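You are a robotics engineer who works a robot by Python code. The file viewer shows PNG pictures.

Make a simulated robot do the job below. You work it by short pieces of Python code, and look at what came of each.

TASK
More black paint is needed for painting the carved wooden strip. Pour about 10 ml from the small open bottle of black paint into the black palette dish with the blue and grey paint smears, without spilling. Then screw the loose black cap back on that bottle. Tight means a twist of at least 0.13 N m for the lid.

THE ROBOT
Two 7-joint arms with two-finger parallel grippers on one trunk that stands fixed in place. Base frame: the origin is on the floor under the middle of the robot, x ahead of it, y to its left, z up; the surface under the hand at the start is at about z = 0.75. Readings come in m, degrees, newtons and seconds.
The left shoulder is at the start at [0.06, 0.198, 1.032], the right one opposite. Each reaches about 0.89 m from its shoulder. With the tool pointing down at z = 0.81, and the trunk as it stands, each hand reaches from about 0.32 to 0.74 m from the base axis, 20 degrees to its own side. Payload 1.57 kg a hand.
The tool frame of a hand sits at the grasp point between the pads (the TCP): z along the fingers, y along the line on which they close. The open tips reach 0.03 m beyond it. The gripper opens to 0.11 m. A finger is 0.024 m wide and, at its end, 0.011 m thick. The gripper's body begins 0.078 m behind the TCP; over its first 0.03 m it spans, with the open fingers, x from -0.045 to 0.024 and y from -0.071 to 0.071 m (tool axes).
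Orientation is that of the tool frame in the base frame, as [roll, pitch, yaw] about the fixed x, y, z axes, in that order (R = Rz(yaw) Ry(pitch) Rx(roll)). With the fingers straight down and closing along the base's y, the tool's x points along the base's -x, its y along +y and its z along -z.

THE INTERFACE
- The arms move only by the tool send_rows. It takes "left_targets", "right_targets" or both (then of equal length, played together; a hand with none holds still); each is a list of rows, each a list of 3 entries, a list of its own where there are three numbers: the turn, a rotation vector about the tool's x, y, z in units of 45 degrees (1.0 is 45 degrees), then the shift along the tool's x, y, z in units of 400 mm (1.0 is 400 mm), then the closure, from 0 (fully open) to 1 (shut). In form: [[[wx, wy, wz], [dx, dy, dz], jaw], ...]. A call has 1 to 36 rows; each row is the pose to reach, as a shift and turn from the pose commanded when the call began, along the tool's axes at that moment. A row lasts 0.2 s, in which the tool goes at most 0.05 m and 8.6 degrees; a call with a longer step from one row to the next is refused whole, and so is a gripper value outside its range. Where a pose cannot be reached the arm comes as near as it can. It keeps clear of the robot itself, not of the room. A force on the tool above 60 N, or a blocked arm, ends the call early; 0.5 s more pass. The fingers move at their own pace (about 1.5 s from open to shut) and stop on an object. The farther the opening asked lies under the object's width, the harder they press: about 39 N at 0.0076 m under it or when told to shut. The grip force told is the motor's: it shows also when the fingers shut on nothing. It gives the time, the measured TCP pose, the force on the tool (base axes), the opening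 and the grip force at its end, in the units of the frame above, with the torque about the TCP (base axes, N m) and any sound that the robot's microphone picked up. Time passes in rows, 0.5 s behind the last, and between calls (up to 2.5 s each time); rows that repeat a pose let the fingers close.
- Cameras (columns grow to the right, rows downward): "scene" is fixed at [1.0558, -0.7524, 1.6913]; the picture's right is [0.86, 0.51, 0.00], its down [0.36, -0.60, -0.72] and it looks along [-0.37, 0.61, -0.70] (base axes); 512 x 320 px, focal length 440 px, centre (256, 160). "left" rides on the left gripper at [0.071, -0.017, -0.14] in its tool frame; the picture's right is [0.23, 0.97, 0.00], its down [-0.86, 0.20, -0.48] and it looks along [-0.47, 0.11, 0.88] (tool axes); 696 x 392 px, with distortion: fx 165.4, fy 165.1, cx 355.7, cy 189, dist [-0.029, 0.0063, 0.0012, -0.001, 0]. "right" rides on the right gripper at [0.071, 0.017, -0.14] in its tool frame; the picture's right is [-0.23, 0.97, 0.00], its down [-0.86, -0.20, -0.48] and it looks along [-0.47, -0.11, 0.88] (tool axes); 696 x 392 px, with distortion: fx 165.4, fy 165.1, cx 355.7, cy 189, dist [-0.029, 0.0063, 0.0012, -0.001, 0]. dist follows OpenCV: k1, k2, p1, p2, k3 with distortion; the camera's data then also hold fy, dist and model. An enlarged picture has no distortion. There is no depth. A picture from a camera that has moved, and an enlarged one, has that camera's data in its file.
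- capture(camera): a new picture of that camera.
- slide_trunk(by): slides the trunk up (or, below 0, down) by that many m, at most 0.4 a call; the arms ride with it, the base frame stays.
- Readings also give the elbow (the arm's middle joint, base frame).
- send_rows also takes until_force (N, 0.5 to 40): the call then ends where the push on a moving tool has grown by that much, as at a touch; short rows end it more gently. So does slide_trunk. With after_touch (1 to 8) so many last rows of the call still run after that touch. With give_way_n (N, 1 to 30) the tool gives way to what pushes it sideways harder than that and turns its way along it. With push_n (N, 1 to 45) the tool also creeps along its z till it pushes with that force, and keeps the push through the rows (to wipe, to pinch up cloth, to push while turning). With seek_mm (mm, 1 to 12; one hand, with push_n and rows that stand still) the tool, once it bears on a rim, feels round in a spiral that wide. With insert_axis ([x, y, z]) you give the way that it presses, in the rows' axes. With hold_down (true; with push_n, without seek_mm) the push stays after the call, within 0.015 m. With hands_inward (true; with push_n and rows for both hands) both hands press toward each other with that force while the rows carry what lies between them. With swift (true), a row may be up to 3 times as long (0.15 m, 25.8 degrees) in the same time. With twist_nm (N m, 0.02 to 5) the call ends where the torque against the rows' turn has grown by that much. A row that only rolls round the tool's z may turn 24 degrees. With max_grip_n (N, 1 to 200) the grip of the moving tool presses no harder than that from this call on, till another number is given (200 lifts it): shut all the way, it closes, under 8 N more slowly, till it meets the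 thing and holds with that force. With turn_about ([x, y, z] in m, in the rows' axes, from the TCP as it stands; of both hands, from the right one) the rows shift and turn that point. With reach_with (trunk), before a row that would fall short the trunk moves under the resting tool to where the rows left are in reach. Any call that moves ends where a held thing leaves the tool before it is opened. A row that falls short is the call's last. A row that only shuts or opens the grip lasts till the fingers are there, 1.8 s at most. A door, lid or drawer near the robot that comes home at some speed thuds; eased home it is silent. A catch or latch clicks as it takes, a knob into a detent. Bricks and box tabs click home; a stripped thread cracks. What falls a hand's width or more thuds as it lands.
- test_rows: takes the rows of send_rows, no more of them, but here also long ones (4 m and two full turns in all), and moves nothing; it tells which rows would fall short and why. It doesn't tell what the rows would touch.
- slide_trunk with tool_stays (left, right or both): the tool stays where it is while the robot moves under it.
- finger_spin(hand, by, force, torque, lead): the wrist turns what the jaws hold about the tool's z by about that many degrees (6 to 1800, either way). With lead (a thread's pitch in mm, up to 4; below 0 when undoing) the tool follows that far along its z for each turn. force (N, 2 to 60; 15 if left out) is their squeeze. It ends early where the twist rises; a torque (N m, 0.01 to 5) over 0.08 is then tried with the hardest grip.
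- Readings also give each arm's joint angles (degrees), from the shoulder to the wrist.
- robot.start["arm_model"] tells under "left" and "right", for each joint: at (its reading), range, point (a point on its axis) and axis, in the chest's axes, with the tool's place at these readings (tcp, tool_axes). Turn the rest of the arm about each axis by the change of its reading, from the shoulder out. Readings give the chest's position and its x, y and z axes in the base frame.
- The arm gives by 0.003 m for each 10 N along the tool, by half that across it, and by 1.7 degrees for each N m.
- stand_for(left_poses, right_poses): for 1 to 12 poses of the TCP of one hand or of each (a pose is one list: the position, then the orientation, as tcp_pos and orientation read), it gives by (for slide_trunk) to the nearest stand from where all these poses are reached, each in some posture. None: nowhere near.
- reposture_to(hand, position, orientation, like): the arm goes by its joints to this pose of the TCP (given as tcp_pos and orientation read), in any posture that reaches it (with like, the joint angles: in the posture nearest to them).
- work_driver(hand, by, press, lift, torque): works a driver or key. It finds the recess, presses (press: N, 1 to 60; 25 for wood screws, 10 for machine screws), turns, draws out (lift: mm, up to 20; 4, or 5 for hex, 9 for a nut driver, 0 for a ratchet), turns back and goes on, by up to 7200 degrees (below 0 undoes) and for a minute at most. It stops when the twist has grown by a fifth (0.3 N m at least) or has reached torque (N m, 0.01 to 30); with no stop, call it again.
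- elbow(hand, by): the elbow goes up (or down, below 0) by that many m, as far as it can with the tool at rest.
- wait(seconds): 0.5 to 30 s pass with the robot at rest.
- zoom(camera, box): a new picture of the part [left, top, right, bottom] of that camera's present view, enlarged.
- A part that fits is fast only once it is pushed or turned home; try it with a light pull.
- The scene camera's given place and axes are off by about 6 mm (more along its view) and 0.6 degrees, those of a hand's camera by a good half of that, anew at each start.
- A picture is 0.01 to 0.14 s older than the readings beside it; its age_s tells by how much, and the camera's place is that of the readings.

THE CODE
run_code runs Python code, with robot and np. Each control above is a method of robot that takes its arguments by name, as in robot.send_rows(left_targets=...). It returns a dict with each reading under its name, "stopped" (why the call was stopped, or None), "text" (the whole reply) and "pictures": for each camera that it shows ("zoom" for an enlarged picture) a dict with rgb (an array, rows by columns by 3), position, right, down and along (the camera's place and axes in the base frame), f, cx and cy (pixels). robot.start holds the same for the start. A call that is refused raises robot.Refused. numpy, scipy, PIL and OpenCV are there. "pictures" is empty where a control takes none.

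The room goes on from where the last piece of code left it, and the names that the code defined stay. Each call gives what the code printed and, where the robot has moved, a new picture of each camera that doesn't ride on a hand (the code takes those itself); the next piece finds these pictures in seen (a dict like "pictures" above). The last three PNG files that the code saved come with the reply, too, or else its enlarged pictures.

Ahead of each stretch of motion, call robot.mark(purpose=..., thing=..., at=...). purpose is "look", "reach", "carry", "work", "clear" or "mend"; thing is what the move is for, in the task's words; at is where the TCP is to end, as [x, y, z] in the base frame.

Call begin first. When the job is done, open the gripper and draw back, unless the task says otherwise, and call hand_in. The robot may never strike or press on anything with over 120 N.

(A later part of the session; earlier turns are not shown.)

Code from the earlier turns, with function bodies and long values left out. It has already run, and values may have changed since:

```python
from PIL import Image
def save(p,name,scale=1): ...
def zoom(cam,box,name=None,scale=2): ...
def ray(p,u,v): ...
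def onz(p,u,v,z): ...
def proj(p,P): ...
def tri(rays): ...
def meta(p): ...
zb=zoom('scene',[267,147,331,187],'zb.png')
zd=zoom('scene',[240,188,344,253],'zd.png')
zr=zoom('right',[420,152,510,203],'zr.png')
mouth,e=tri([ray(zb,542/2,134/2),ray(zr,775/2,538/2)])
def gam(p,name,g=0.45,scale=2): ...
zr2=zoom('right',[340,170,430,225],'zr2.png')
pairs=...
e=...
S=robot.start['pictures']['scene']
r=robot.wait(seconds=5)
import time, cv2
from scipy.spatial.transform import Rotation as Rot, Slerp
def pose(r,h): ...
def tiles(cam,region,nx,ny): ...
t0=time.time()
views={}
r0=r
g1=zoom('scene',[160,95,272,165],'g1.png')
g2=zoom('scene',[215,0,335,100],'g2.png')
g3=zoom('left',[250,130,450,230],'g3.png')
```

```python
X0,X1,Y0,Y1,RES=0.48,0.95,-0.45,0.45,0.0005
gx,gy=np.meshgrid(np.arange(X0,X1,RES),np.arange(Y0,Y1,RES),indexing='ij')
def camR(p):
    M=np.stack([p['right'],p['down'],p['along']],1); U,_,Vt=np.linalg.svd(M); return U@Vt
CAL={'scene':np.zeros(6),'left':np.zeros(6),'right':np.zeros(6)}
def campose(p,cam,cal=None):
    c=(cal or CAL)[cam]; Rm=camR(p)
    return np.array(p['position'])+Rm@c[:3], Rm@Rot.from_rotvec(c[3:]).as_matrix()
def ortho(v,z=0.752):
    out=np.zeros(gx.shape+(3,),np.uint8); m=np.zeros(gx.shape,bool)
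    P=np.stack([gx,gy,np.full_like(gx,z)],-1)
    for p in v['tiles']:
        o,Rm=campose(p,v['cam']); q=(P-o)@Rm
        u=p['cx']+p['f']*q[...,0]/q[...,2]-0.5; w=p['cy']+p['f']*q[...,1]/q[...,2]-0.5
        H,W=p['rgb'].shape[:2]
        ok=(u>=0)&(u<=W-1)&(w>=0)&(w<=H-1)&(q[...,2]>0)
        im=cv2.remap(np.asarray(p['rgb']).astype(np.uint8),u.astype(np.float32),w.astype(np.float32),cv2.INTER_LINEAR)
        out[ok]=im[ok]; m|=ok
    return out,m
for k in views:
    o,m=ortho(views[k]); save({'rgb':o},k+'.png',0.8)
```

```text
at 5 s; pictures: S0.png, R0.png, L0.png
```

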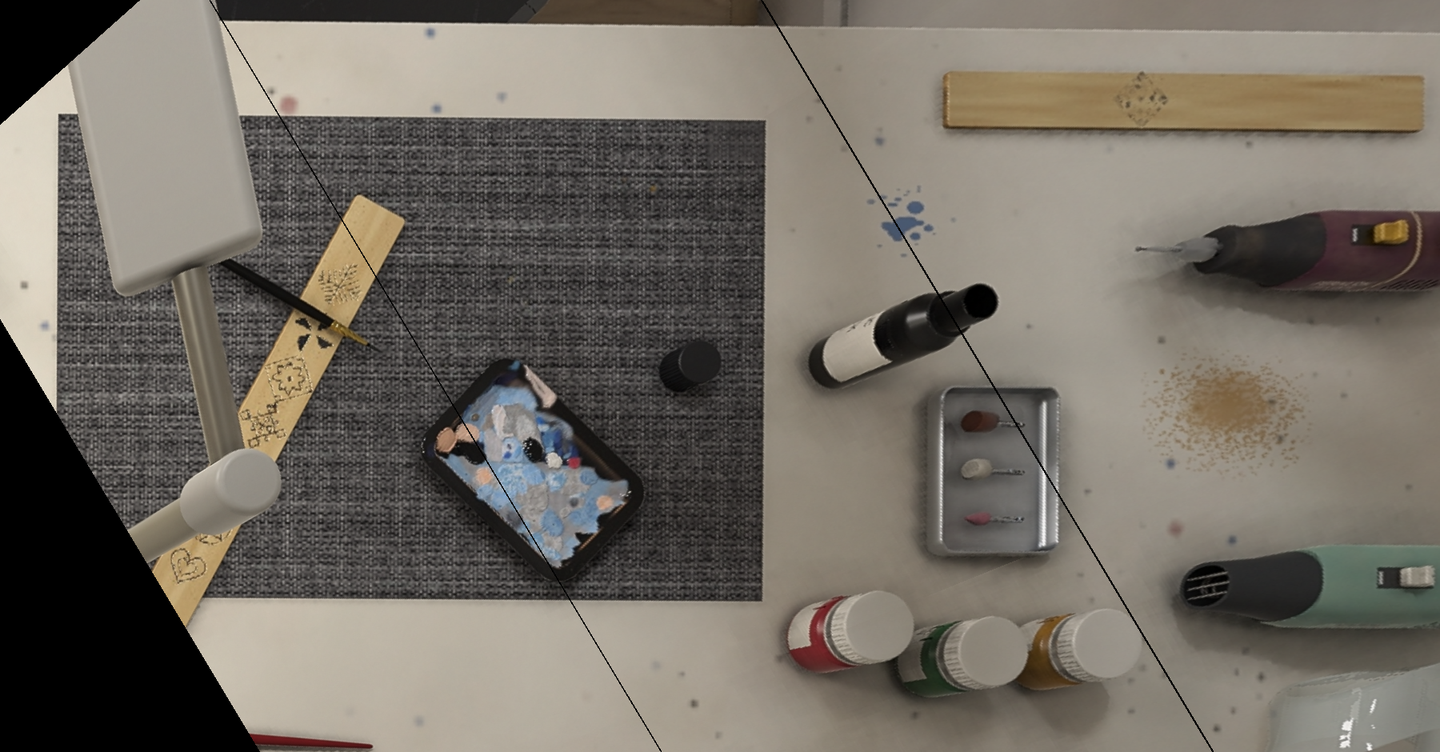

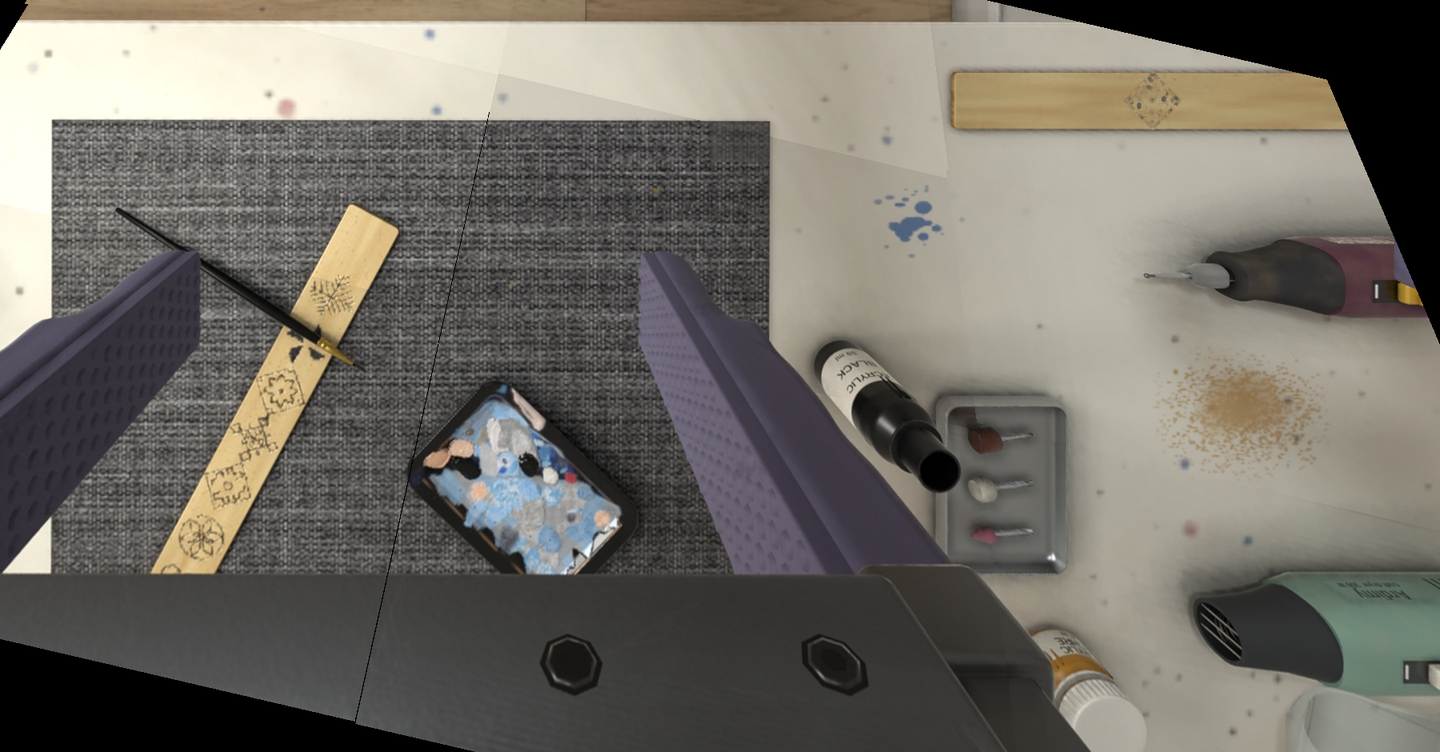

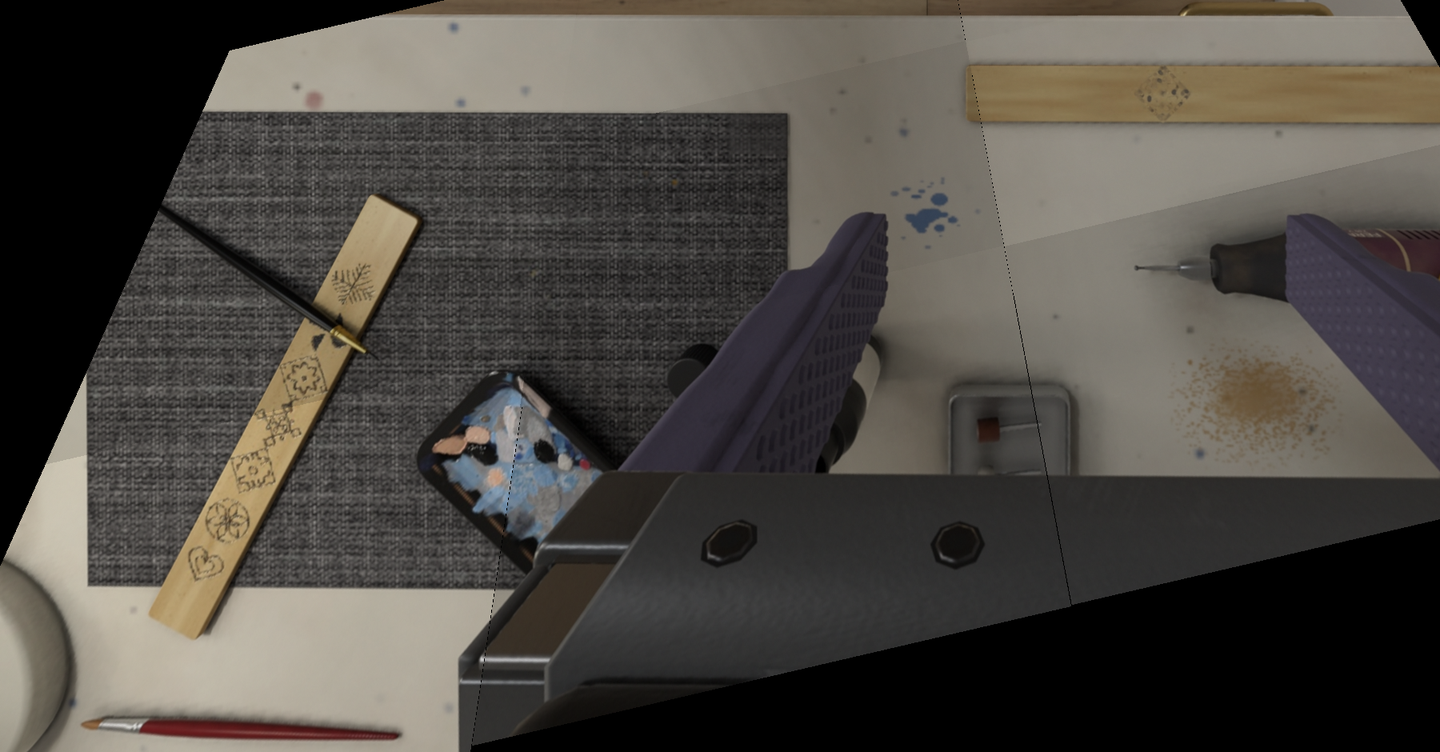

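```python
from scipy.optimize import least_squares
def prep(o):
    g=cv2.cvtColor(o,cv2.COLOR_RGB2GRAY).astype(np.float32)
    g=np.log(cv2.medianBlur(g,3)+10)
    return cv2.GaussianBlur(g,(0,0),1.6)-cv2.GaussianBlur(g,(0,0),9)
def obs_of(v,P):
    # normalised true-camera coords for a table point under the current calibration
    o,Rm=campose(v['tiles'][0],v['cam']); q=(np.array(P)-o)@Rm; return q[:2]/q[2]
oS,mS=ortho(views['S0']); gS=prep(oS)
specks=[(431,33),(289,104),(437,108),(502,97),(840,68),(819,101),(879,140),(844,147),(793,229),(905,222),(1030,326),(1161,340),(1171,463),(1175,528),(1232,539),(1251,145),(24,285),(45,326),(694,703),(657,666),(419,721),(915,715),(1219,676),(1205,711),(1260,443),(272,91)]
FE=[('t',int(b/0.8),int(a/0.8)) for a,b in specks]
for a in range(100,740,45):
    for b in range(150,585,45):
        i,j=int(b/0.8),int(a/0.8)
        pt=oS[i-30:i+30,j-30:j+30].astype(float)
        bl=cv2.blur(pt.mean(2),(12,12))
        if bl.max()<100 and bl.min()>35: FE.append(('m',i,j))
print(len(FE))
FP=np.array([[gx[i,j],gy[i,j]] for _,i,j in FE])
OBS=[('S0',n,obs_of(views['S0'],[FP[n,0],FP[n,1],0.752])) for n in range(len(FE))]
def match(name,W=50,z=0.752,thr=0.6):
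    global OBS
    OBS=[o for o in OBS if o[0]!=name]
    v=views[name]; o,m=ortho(v,z); g=prep(o); c=0
    for n,(k,i,j) in enumerate(FE):
        h=28 if k=='m' else 16
        T=gS[i-h:i+h+1,j-h:j+h+1]
        ii=int(round((FP[n,0]-X0)/RES)); jj=int(round((FP[n,1]-Y0)/RES))
        a0,b0=max(ii-h-W,0),max(jj-h-W,0)
        A=g[a0:ii+h+W+1,b0:jj+h+W+1]
        if T.shape!=(2*h+1,2*h+1) or not m[ii,jj]: continue
        s=cv2.matchTemplate(A,T,cv2.TM_CCOEFF_NORMED); a,b=np.unravel_index(s.argmax(),s.shape)
        if s[a,b]<(thr if k=='m' else 0.8) or a in(0,s.shape[0]-1) or b in (0,s.shape[1]-1): continue
        da=0.5*(s[a-1,b]-s[a+1,b])/(s[a-1,b]-2*s[a,b]+s[a+1,b]); db=0.5*(s[a,b-1]-s[a,b+1])/(s[a,b-1]-2*s[a,b]+s[a,b+1])
        OBS.append((name,n,obs_of(v,[X0+(a0+a+da+h)*RES,Y0+(b0+b+db+h)*RES,z]))); c+=1
    print(name,'matches',c)
match('R0');match('L0')
g4=zoom('right',[250,130,450,230],'g4.png')
pl,Rl=pose(r0,'left');pr,Rr=pose(r0,'right')
KNOWN=[(g1,'scene',(489,297),pr+Rr@[.012,.055,.03]),(g1,'scene',(557,327),pr+Rr@[-.012,.055,.03]),
(g2,'scene',(551,457),pl+Rl@[.012,.055,.03]),(g2,'scene',(594,470),pl+Rl@[-.012,.055,.03]),
(g3,'left',(428,207),pl+Rl@[.012,-.055,.03]),(g3,'left',(418,335),pl+Rl@[-.012,-.055,.03]),(g3,'left',(1104,363),pl+Rl@[.012,.055,.03]),(g3,'left',(1054,480),pl+Rl@[-.012,.055,.03])]
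for p,c,uv,P in KNOWN: print(c,uv,(proj(p,P)*2).round())
for s in ([.012,-.055,.03],[-.012,-.055,.03],[.012,.055,.03],[-.012,.055,.03]): print(s,(proj(g4,pr+Rr@s)*2).round())
```

```text
86
R0 matches 64
L0 matches 59
scene (489, 297) [477. 290.]
scene (557, 327) [552. 321.]
scene (551, 457) [546. 443.]
scene (594, 470) [591. 458.]
left (428, 207) [398. 197.]
left (418, 335) [385. 339.]
left (1104, 363) [1077.  347.]
left (1054, 480) [1026.  472.]
[0.012, -0.055, 0.03] [380. 359.]
[-0.012, -0.055, 0.03] [432. 483.]
[0.012, 0.055, 0.03] [1058.  209.]
[-0.012, 0.055, 0.03] [1072.  350.]
at 5 s; pictures: g4.png
```

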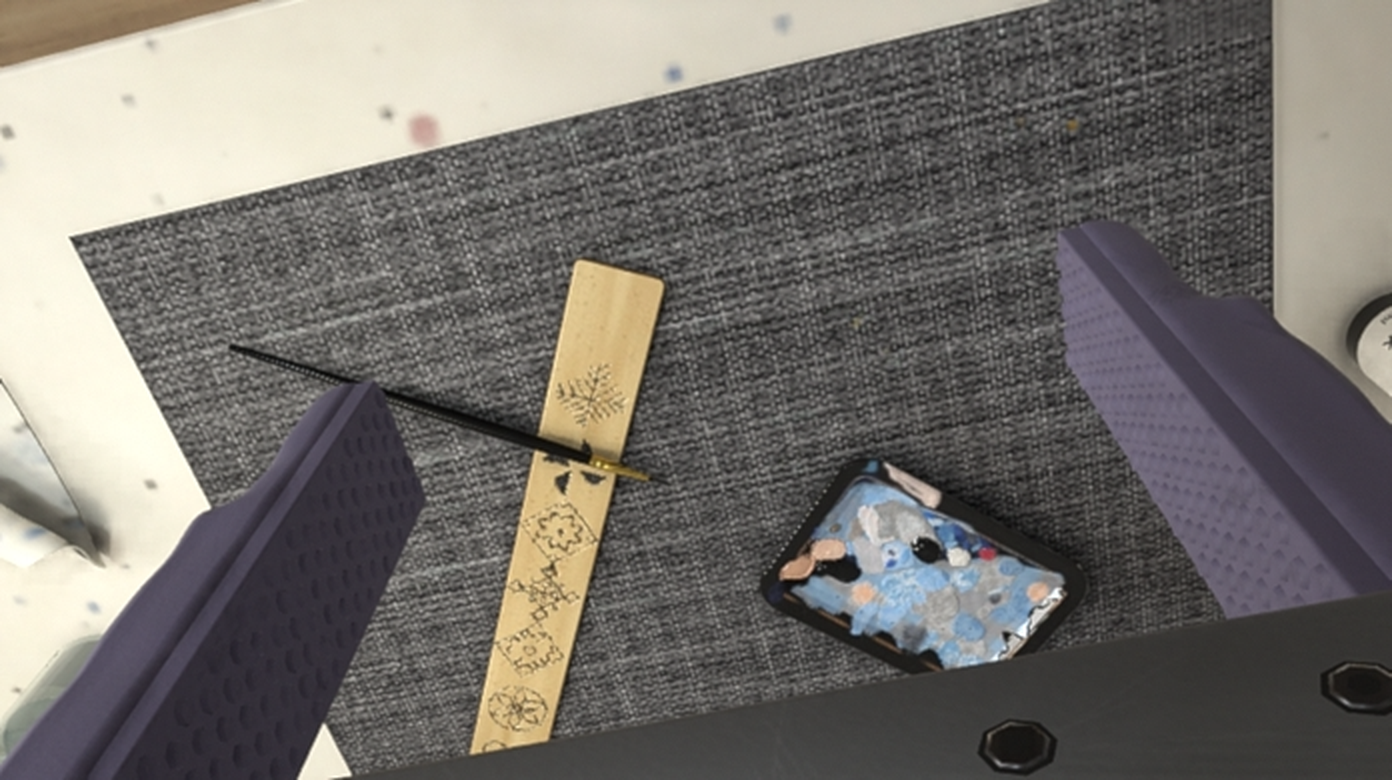

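```python
KN=[(g1,'scene',(489,297),pr,Rr,1,1),(g1,'scene',(557,327),pr,Rr,-1,1),(g2,'scene',(551,457),pl,Rl,1,1),(g2,'scene',(594,470),pl,Rl,-1,1),
(g3,'left',(428,207),pl,Rl,1,-1),(g3,'left',(418,335),pl,Rl,-1,-1),(g3,'left',(1104,363),pl,Rl,1,1),(g3,'left',(1054,480),pl,Rl,-1,1),
(g4,'right',(374,382),pr,Rr,1,-1),(g4,'right',(425,497),pr,Rr,-1,-1),(g4,'right',(1058,232),pr,Rr,1,1),(g4,'right',(1066,358),pr,Rr,-1,1)]
ZT=np.array([0.75,0.752]); FT=np.array([.011,.055,.03]); DV={}
def BA():
    global CAL,FP,ZT,FT,OBS,DV
    names=[k for k in views if any(o[0]==k for o in OBS)]
    G={k:(np.array([o[1] for o in OBS if o[0]==k]),np.array([o[2] for o in OBS if o[0]==k])) for k in names}
    ism=np.array([f[0]=='m' for f in FE]).astype(int); N=len(FE)
    def un(x): return {'scene':x[:6],'left':x[6:12],'right':x[12:18]},x[18:20],x[20:23],x[23:23+2*N].reshape(-1,2),x[23+2*N:].reshape(-1,6)
    def res(x,sep=False):
        cal,zt,ft,fp,dv=un(x); P=np.c_[fp,zt[ism]]; out=[];d={}
        for k,e in zip(names,dv):
            v=views[k];o,Rm=campose(v['tiles'][0],v['cam'],cal)
            if v['cam']!='scene': o=o+e[:3];Rm=Rot.from_rotvec(e[3:]).as_matrix()@Rm
            q=(P[G[k][0]]-o)@Rm
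            rr=(q[:,:2]/q[:,2:]-G[k][1])*q[:,2:]/0.0003; d[k]=rr; out.append(rr.ravel())
        kk=[]
        for p,c,uv,pp,RR,sx,sy in KN:
            o,Rm=campose(p,c,cal); q=(pp+RR@(ft*[sx,sy,1])-o)@Rm
            kk.append((q[:2]/q[2]-(np.array(uv)/2-[p['cx'],p['cy']])/p['f'])*q[2]/0.0008)
        if sep: return d,np.array(kk)
        out+=kk
        for c,s in (('scene',1),('left',.55),('right',.55)): out+=[cal[c][:3]/(0.007*s),cal[c][3:]/(0.0105*s)]
        out+=[[(zt[0]-.75)/.01,(zt[1]-zt[0]-.0015)/.002],(ft-[.0115,.055,.03])/[.001,.0007,.001],(dv/[.0003,.0003,.0003,.001,.001,.001]).ravel()]
        return np.concatenate(out)
    x0=np.r_[CAL['scene'],CAL['left'],CAL['right'],ZT,FT,FP.ravel(),np.zeros(6*len(names))]
    s=least_squares(res,x0,loss='soft_l1',f_scale=2,x_scale=0.001,max_nfev=60)
    CAL,ZT,FT,FP,dv=un(s.x); d,kk=res(s.x,True); DV=dict(zip(names,dv))
    for c in CAL: print(c,(CAL[c][:3]*1000).round(1),np.degrees(CAL[c][3:]).round(2))
    print('z',ZT,'ft',FT,{k:np.median(np.abs(v)).round(2) for k,v in d.items()},'tips',np.abs(kk).max().round(2))
    bad={(k,n) for k in names for n,e in zip(G[k][0],d[k]) if np.linalg.norm(e)>5 and k!='S0'}
    OBS=[o for o in OBS if (o[0],o[1]) not in bad]; print('dropped',len(bad))
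BA();BA()
def cray(p,cam,u,v,s=2):
    o,Rm=campose(p,cam); d=Rm@[(u/s-p['cx'])/p['f'],(v/s-p['cy'])/p['f'],1]; return o,d/np.linalg.norm(d)
def conz(p,cam,u,v,z,s=2):
    o,d=cray(p,cam,u,v,s); return o+d*(z-o[2])/d[2]
def cproj(p,cam,P,s=2):
    o,Rm=campose(p,cam); q=(np.array(P)-o)@Rm; return (q[...,:2]/q[...,2:]*p['f']+[p['cx'],p['cy']])*s
print('mouth',tri([cray(zb,'scene',542,134),cray(zr,'right',775,538)]))
for k,(a,b) in pairs.items():
    P,e=tri([cray(zd,'scene',*a),cray(zr2,'right',*b)]);print(k,P.round(4),np.round(e,4))
print('cap',tri([cray(zd,'scene',440,88),cray(g3,'left',72,391)]))
```

```text
scene [-2.1  5.3 -5.9] [ 0.41  0.09 -0.47]
left [-4.2 -1.3 -2.8] [-0.14 -0.29 -0.34]
right [ 0.7 -3.   0.1] [ 0.01  0.15 -0.13]
z [0.75120851 0.75215474] ft [0.01119876 0.05555056 0.03003595] {'S0': np.float64(0.14), 'R0': np.float64(0.12), 'L0': np.float64(0.17)} tips 1.34
dropped 4
scene [ -0.4   4.5 -11.6] [ 0.34  0.03 -0.51]
left [-3.9 -1.5 -2.9] [-0.18 -0.31 -0.38]
right [ 0.4 -3.1 -0.4] [-0.03  0.15 -0.15]
z [0.74973817 0.7507904 ] ft [0.01123638 0.05564363 0.03010615] {'S0': np.float64(0.06), 'R0': np.float64(0.08), 'L0': np.float64(0.07)} tips 1.33
dropped 0
mouth (array([0.70521329, 0.07713781, 0.8457523 ]), [np.float64(0.00015162998886679495), np.float64(0.00015162998886677383)])
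red [ 0.7715 -0.0917  0.7568] [0.0003 0.0003]
white [ 0.7703 -0.1043  0.7567] [0.0001 0.0001]
peachR [ 0.7965 -0.0722  0.7568] [0.0003 0.0003]
peachL [ 0.7802 -0.1482  0.7565] [0.0002 0.0002]
dot [ 0.7436 -0.154   0.7566] [0.0002 0.0002]
greydot [ 0.796  -0.0908  0.7565] [0.0003 0.0003]
rimblue [ 0.7134 -0.1339  0.7631] [0.0003 0.0003]
bluedot [ 0.7667 -0.1337  0.7566] [0.0003 0.0003]
cap (array([ 0.71020595, -0.02103044,  0.7666563 ]), [np.float64(0.0012190856368781333), np.float64(0.0012190856368782682)])
at 5 s; pictures: none, as the robot has not moved
```

```python
from PIL import ImageDraw
def circ(c,r,a=(0,0,1),n=48):
    a=np.array(a,float);a/=np.linalg.norm(a);u=np.cross(a,[1,0,0.01]);u/=np.linalg.norm(u);w=np.cross(a,u)
    t=np.linspace(0,2*np.pi,n+1)[:,None]; return np.array(c)+r*(np.cos(t)*u+np.sin(t)*w)
def overlay(p,cam,curves,name,g=0.5,s=2):
    im=Image.fromarray(((np.asarray(p['rgb'])/255.)**g*255).astype(np.uint8)); im=im.resize((im.width*s,im.height*s),Image.LANCZOS)
    d=ImageDraw.Draw(im); cols=['red','lime','cyan','yellow','magenta','orange']
    for i,c in enumerate(curves):
        for u,v in cproj(p,cam,c,s): d.ellipse([u-1,v-1,u+1,v+1],fill=cols[i%6])
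    im.save(name)
B0=np.array([0.7052,0.0771,0.7497])
prof=[(0.002,.0172),(0.066,.0172),(0.072,.0158),(0.080,.013),(0.096,.0105)]
cs=[circ(B0+[0,0,h],r_) for h,r_ in prof]
overlay(zb,'scene',cs,'a.png',s=3);overlay(zr,'right',cs,'b.png')
C0=conz(zd,'scene',440,88,0.7675);print(C0)
zc=zoom('scene',[262,185,307,213])
overlay(zc,'scene',[circ(C0,.0133),circ([C0[0],C0[1],.7508],.0133)],'c.png')
for uv in [(208,372),(650,272),(762,520),(296,626)]:
    print('dish corner',conz(zd,'scene',*uv,0.765).round(4))
```

```text
[ 0.71140344 -0.02081335  0.7675    ]
dish corner [ 0.7059 -0.1404  0.765 ]
dish corner [ 0.7917 -0.0474  0.765 ]
dish corner [ 0.8536 -0.106   0.765 ]
dish corner [ 0.7665 -0.198   0.765 ]
at 5 s; pictures: a.png, b.png, c.png
```

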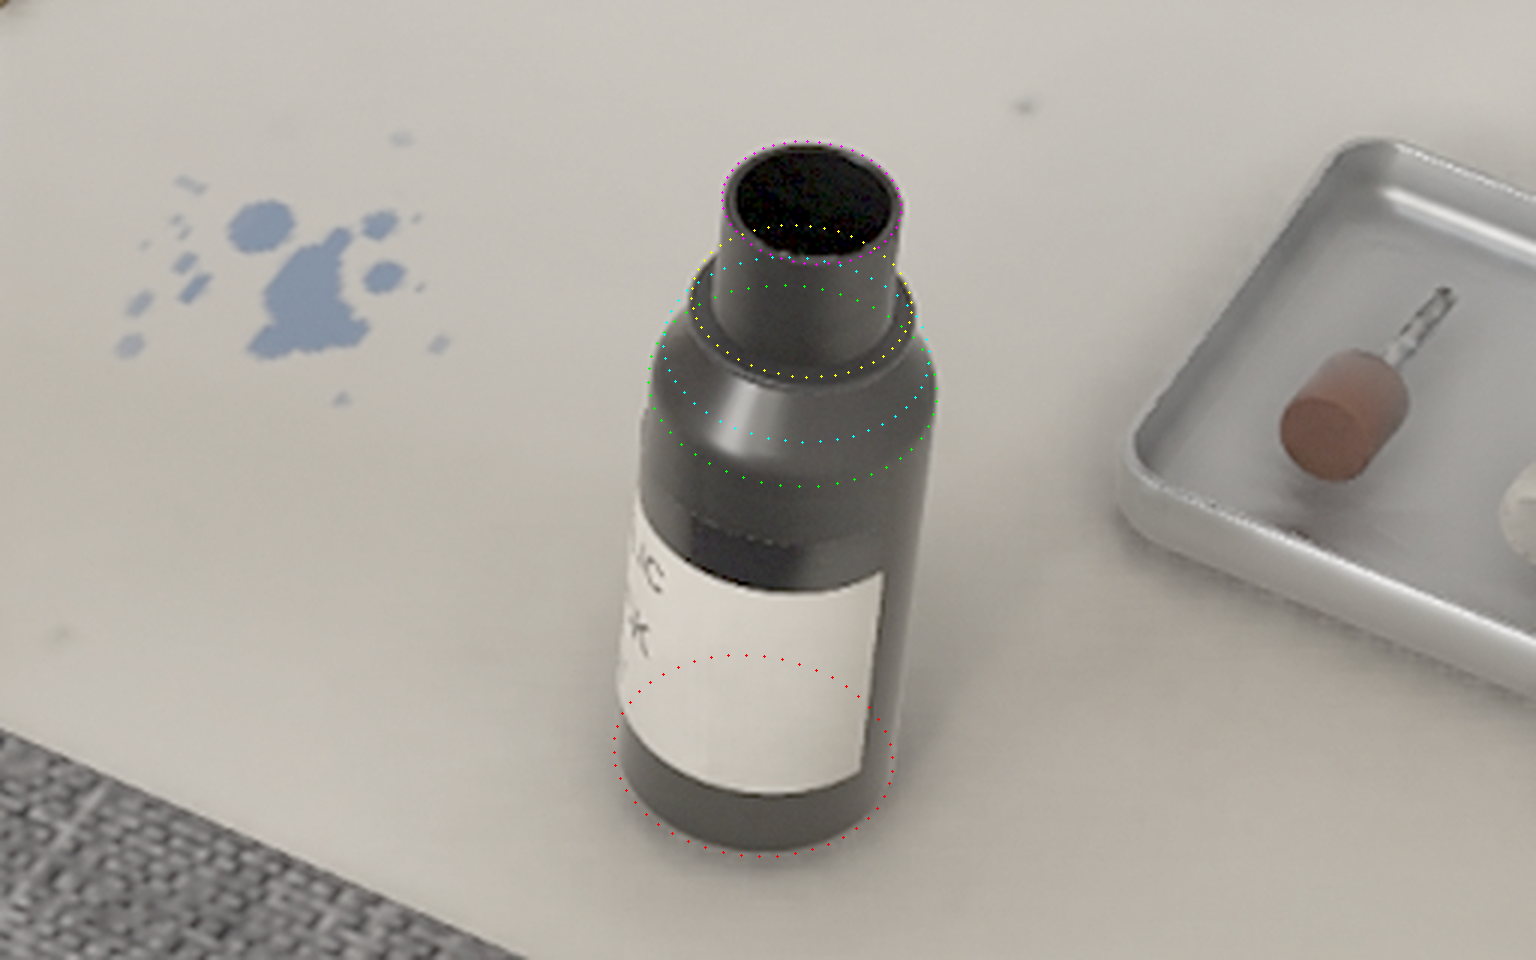

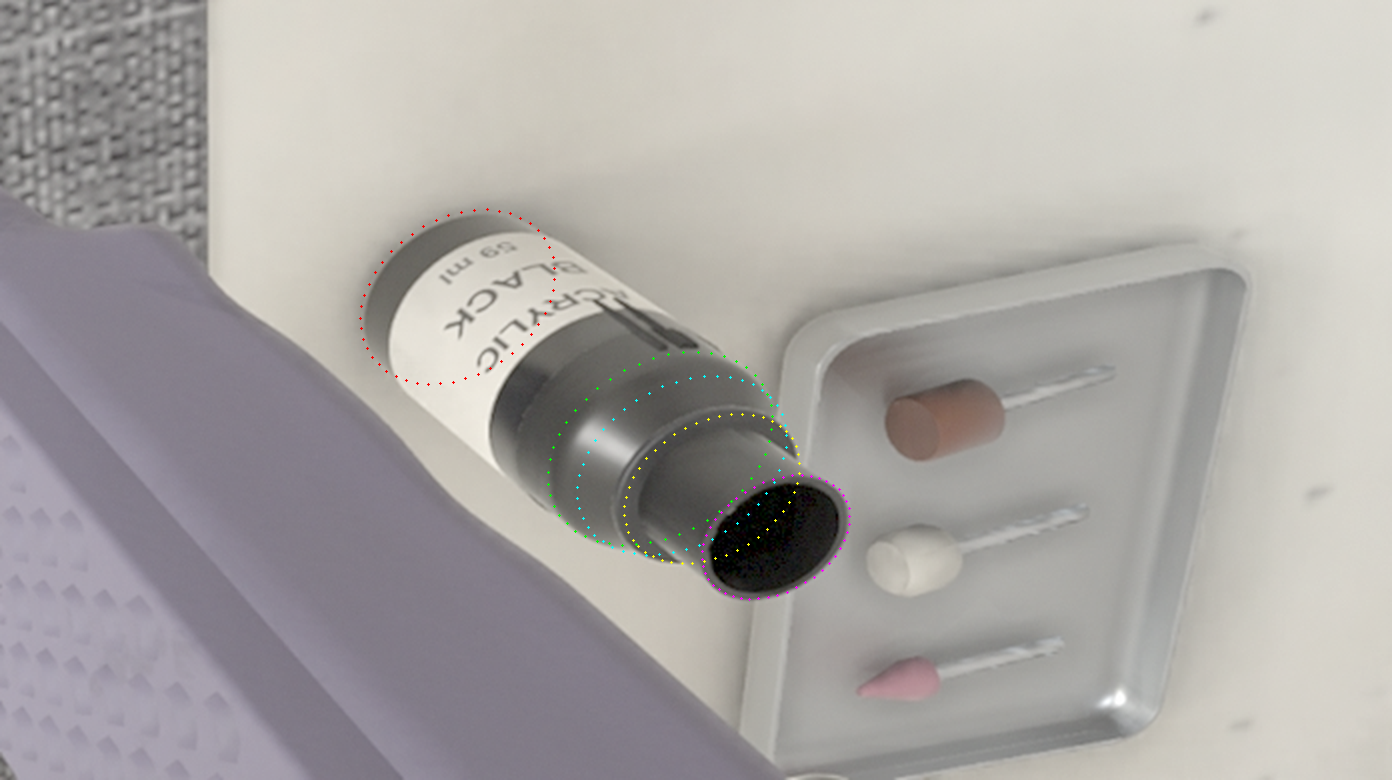

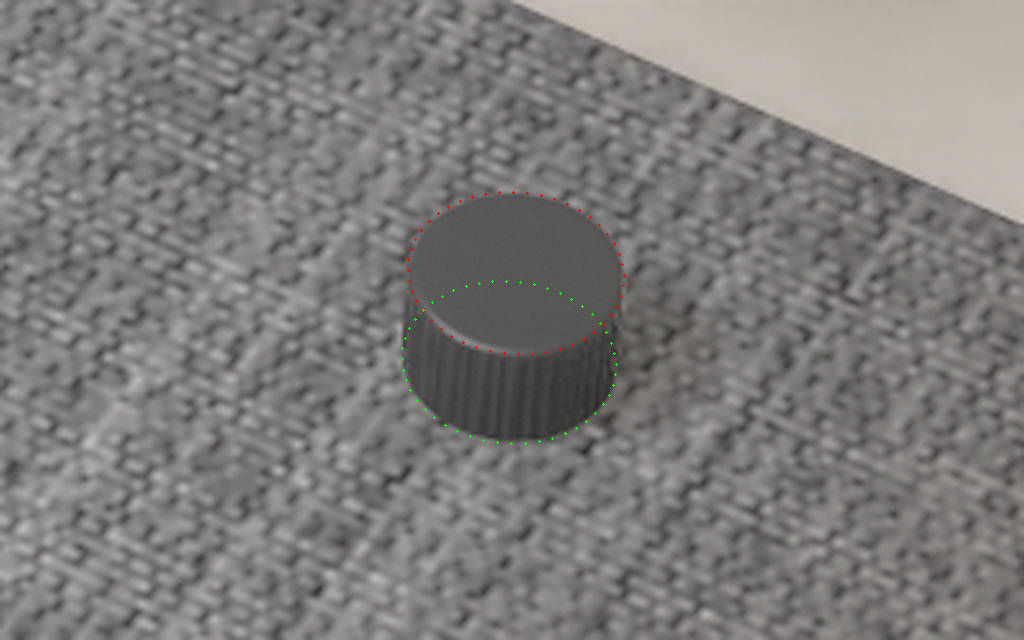

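```python
def Rhp(psi,p,roll=0):
    psi,p=np.radians([psi,p]); z=np.array([np.cos(p)*np.cos(psi),np.cos(p)*np.sin(psi),-np.sin(p)]); y=np.array([-np.sin(psi),np.cos(psi),0])
    return np.stack([np.cross(y,z),y,z],1)@Rot.from_euler('z',roll,degrees=True).as_matrix()
def eul(Rm): return [float(x) for x in Rot.from_matrix(Rm).as_euler('xyz',degrees=True)]
def P6(p,Rm): return [float(x) for x in p]+eul(Rm)
CMD={'left':pose(robot.start,'left'),'right':pose(robot.start,'right')}
def rows(h,path,base=None):
    p0,R0=base or CMD[h]
    return [[(Rot.from_matrix(R0.T@Rm).as_rotvec(degrees=True)/45).tolist(),(R0.T@(np.array(p)-p0)/0.4).tolist(),float(j)] for p,Rm,j in path]
for tilt in (0,4,6,8,10,12):
    Rm=Rhp(15,90-tilt); p=np.array([.7114,-.0208,.760])-Rm[:,2]*0.024
    print(tilt,robot.test_rows(right_targets=rows('right',[(p+[0,0,.06],Rm,.5),(p,Rm,.5)]))['text'])
Rg=Rhp(-25,25); G=B0+[0,0,.043]; pg=G-Rg[:,2]*0.010
hd=np.array([np.cos(np.radians(-25)),np.sin(np.radians(-25)),0])
Gp=np.array([.822,-.090,.813])
path=[(pg-hd*.06+[0,0,.03],Rg,.4),(pg,Rg,.4),(pg+[0,0,.05],Rg,1),(Gp+[0,0,.03]-Rg[:,2]*.01,Rhp(-25,25,30),1),(Gp-Rg[:,2]*.01,Rhp(-25,25,80),1),(Gp-Rg[:,2]*.01,Rhp(-25,25,115),1),(Gp+[0,0,.03],Rg,1),([.61,.04,.793],Rhp(-45,25),1)]
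print(robot.test_rows(left_targets=rows('left',path))['text'])
```

```text
0 right hand would fall short: row 1, 2 (row 1: joint 6 at its end (1 is at the shoulder); short by 0.074 m and 4.0 degrees; no clear posture reaches the last pose from here; it does with the tool turned by [26.0, -15.0, 0.0] degrees about the base axes; with reach_with the robot looks for a place from which the rows are in reach)
4 right hand would fall short: row 1, 2 (row 1: joint 6 at its end (1 is at the shoulder); short by 0.02 m and 1.0 degrees; no clear posture reaches the last pose from here; it does with the tool turned by [4.0, -14.0, 0.0] degrees about the base axes; with reach_with the robot looks for a place from which the rows are in reach)
6 every row is in reach
8 every row is in reach
10 every row is in reach
12 every row is in reach
every row is in reach
at 5 s; pictures: scene
```

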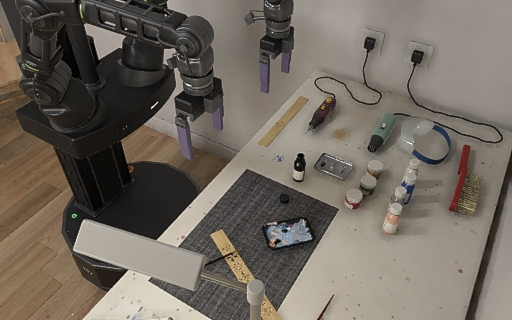

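```python
for xy in [(.60,0.0),(.62,0.0),(.64,0.0),(.61,0.055)]:
    rp=[P6([xy[0],xy[1],z],Rhp(20,90,ro)) for z in (.865,.90) for ro in (-60,60)]
    Rk=Rhp(-40,25)
    a=robot.stand_for(left_poses=[P6(np.array([xy[0],xy[1],.794])-Rk[:,2]*.01,Rk)]*4,right_poses=rp)
    print(xy,a['text'])
    print('   ',robot.test_rows(right_targets=rows('right',[([xy[0],xy[1],.90],Rhp(20,90),.5),([xy[0],xy[1],.865],Rhp(20,90),.5),([xy[0],xy[1],.865],Rhp(20,90,100),.5)]))['text'])
```

```text
(0.6, 0.0) by: 0.1
    every row is in reach
(0.62, 0.0) by: 0.1
    every row is in reach
(0.64, 0.0) by: 0.1
    every row is in reach
(0.61, 0.055) by: 0.1
    every row is in reach
at 5 s; pictures: scene
```

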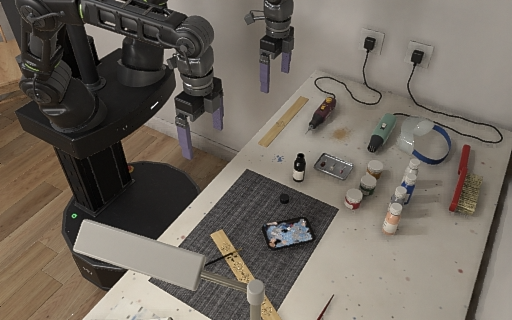

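```python
from scipy.interpolate import CubicSpline,PchipInterpolator
JAW={'left':0.,'right':0.}
def spline(h,wps,vmax=0.035,wmax=7.0,nmin=3):
    ps=[CMD[h][0]]+[np.array(w[0],float) for w in wps]; Rs=Rot.from_matrix([CMD[h][1]]+[w[1] for w in wps]); js=[JAW[h]]+[w[2] for w in wps]
    d=[max(np.linalg.norm(ps[i+1]-ps[i])/vmax,np.degrees((Rs[i].inv()*Rs[i+1]).magnitude())/wmax,1e-3) for i in range(len(wps))]
    s=np.r_[0,np.cumsum(d)]; f=PchipInterpolator(s,ps); sl=Slerp(s,Rs)
    n=max(nmin,int(np.ceil(s[-1]))+2)
    w=np.minimum(np.minimum(np.arange(1,n+1),np.arange(n,0,-1)),3); u=np.clip(np.cumsum(w)/w.sum()*s[-1],0,s[-1])
    return [(f(x),sl(x).as_matrix(),np.interp(x,s,js)) for x in u]
def brief(r,hs=('left','right')):
    print('t',r['t'],'stopped',r['stopped'])
    for h in hs: print(h,{k[len(h)+1:]:v for k,v in r.items() if k.startswith(h+'_')})
    for k,v in r.items():
        if not k.startswith(('left_','right_')) and k not in('t','stopped','text','pictures','chest axes','trunk travel left (down, up)'): print(k,v)
def go(left=None,right=None,**kw):
    global last
    P={h:list(p) for h,p in (('left',left),('right',right)) if p}
    n=max(len(p) for p in P.values())
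    for h in P: P[h]+= [P[h][-1]]*(n-len(P[h]))
    r=robot.send_rows(**{h+'_targets':rows(h,P[h]) for h in P},**kw)
    for h in P:
        JAW[h]=P[h][-1][2]
        CMD[h]=pose(r,h) if (r['stopped'] or 'push_n' in kw) else (np.array(P[h][-1][0]),P[h][-1][1])
        pm,Rm=pose(r,h); print(h,'err mm',((pm-P[h][-1][0])*1000).round(1),'deg',Rot.from_matrix(Rm@P[h][-1][1].T).as_rotvec(degrees=True).round(2))
    brief(r,list(P)); last=r; return r
pre=pg-hd*.065+[0,0,.02]
robot.mark(purpose="reach",thing="small open bottle of black paint",at=pg.tolist())
r=go(left=spline('left',[(pre,Rg,.35)]))
views['L1']=dict(cam='left',tiles=tiles('left',[160,40,560,240],3,3),r=r)
zl=zoom('left',[270,130,440,226])
overlay(zl,'left',cs,'a.png'); save(robot.capture(camera='left')['pictures']['left'],'l.png',2)
```

```text
left err mm [-1.2  0.5  0.7] deg [0.17 0.25 0.09]
t 8.3 stopped None
left {'tcp_pos': [0.6369, 0.1089, 0.8176], 'orientation': [179.9, 64.7, 155.0], 'wrist_force': [0.4, -0.6, 0.1], 'wrist_torque': [-0.03, -0.03, -0.01], 'finger_gap': 0.0715, 'grasp_force': 0.1, 'joint angles': [12.0, 42.7, 6.4, 118.3, -26.0, -38.8, -16.6], 'elbow': [0.2905, 0.31, 1.2054]}
left joints allow a turn about the tool's z of [260.0, -330.0]
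chest position [0.0027, 0.0006, 1.0325]
at 8 s; pictures: scene, a.png, l.png
```

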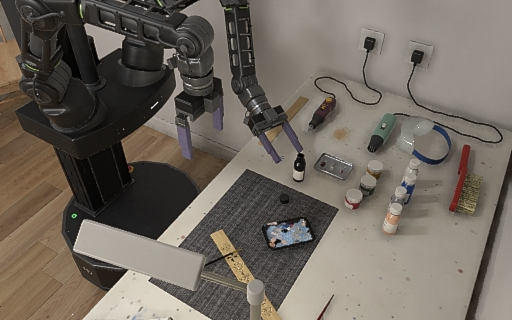

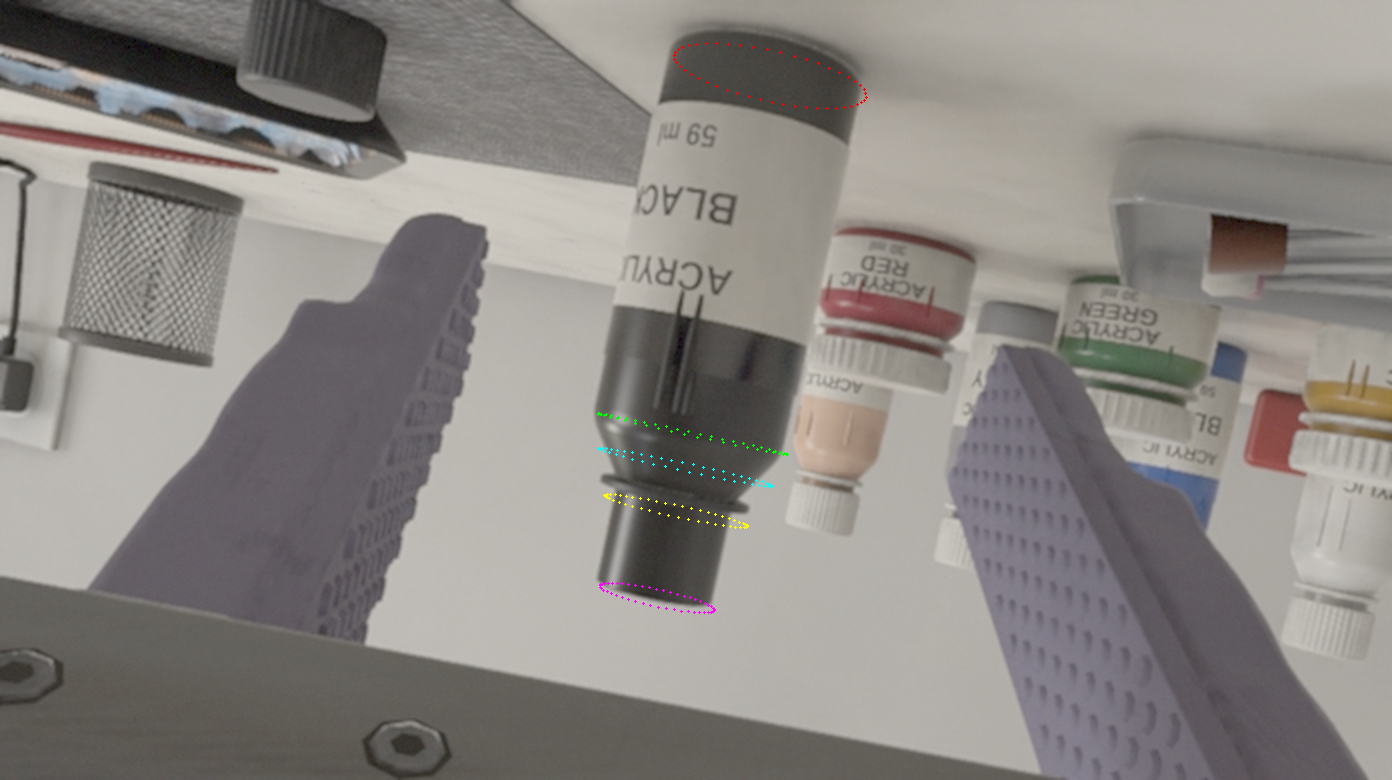

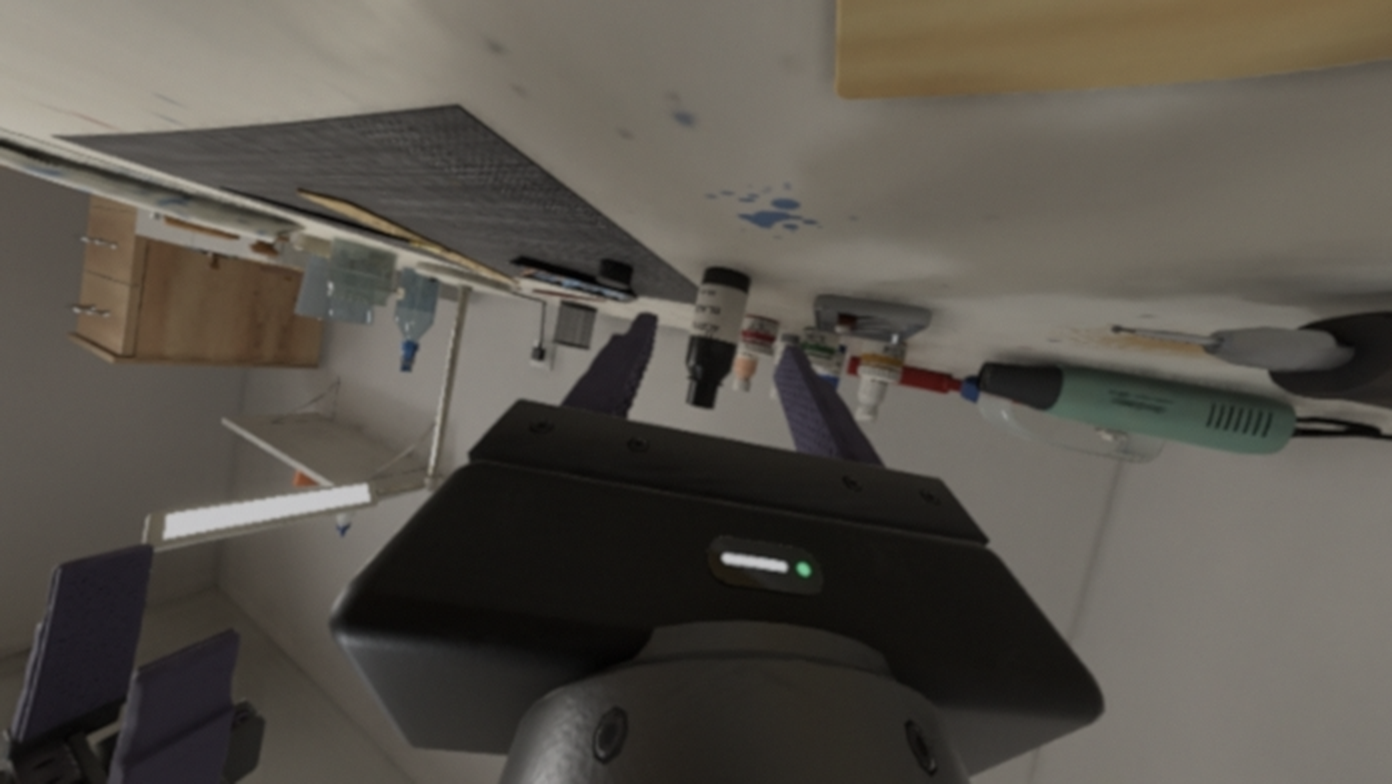

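```python
def zavg(cam,box,n=4):
    ps=[zoom(cam,box) for _ in range(n)]; p=dict(ps[0]); A=np.array([q['rgb'] for q in ps],float); p['rgb']=A.mean(0); p['sd']=A.std(0).mean(); return p
def rectify(p,cam,c,a,hr=(-.005,.102),wr=.025,res=0.0001):
    o,_=campose(p,cam); a=np.array(a,float); u=np.cross(np.array(c)-o,a);u/=np.linalg.norm(u)
    hh,ww=np.meshgrid(np.arange(hr[1],hr[0],-res),np.arange(-wr,wr,res),indexing='ij')
    uv=cproj(p,cam,np.array(c)+hh[...,None]*a+ww[...,None]*u,1)-0.5
    return cv2.remap(np.asarray(p['rgb']).astype(np.float32),uv[...,0].astype(np.float32),uv[...,1].astype(np.float32),cv2.INTER_CUBIC)
za=zavg('left',[290,130,430,208]);print(za['sd'])
im=rectify(za,'left',B0,[0,0,1])
zb2=zavg('scene',[272,150,324,184]); zr3=zavg('right',[432,160,490,193])
def stretch(a,lo,hi): return np.clip((a-lo)/(hi-lo),0,1)*255
save({'rgb':np.hstack([im,stretch(im,5,60)])},'a.png',1)
save({'rgb':stretch(zb2['rgb'],0,50)},'b.png',2);save({'rgb':stretch(zr3['rgb'],0,70)},'c.png',2)
g=im.mean(2)
for hmm in list(range(50,98,2)):
    row=g[int(round((102-hmm)*10))]; k=np.where(row<75)[0]
    if len(k): print(hmm,(k.min()-250)/10,(k.max()-250)/10)
```

```text
3.7311411500319394
50 -16.4 18.3
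52 -16.5 18.3
54 -16.4 18.3
56 -16.1 17.9
58 -16.1 17.9
60 -16.1 17.9
62 -16.1 17.9
64 -16.1 17.9
66 -16.0 17.7
68 -25.0 16.9
70 -25.0 15.6
72 -12.6 14.3
74 -11.3 13.0
76 -10.9 12.3
78 -11.7 13.4
80 -9.5 11.2
82 -9.5 11.2
84 -9.5 11.2
86 -9.5 11.2
88 -9.6 11.2
90 -9.5 11.2
92 -9.5 11.2
94 -9.6 11.2
96 -7.3 7.6
at 8 s; pictures: a.png, b.png, c.png
```

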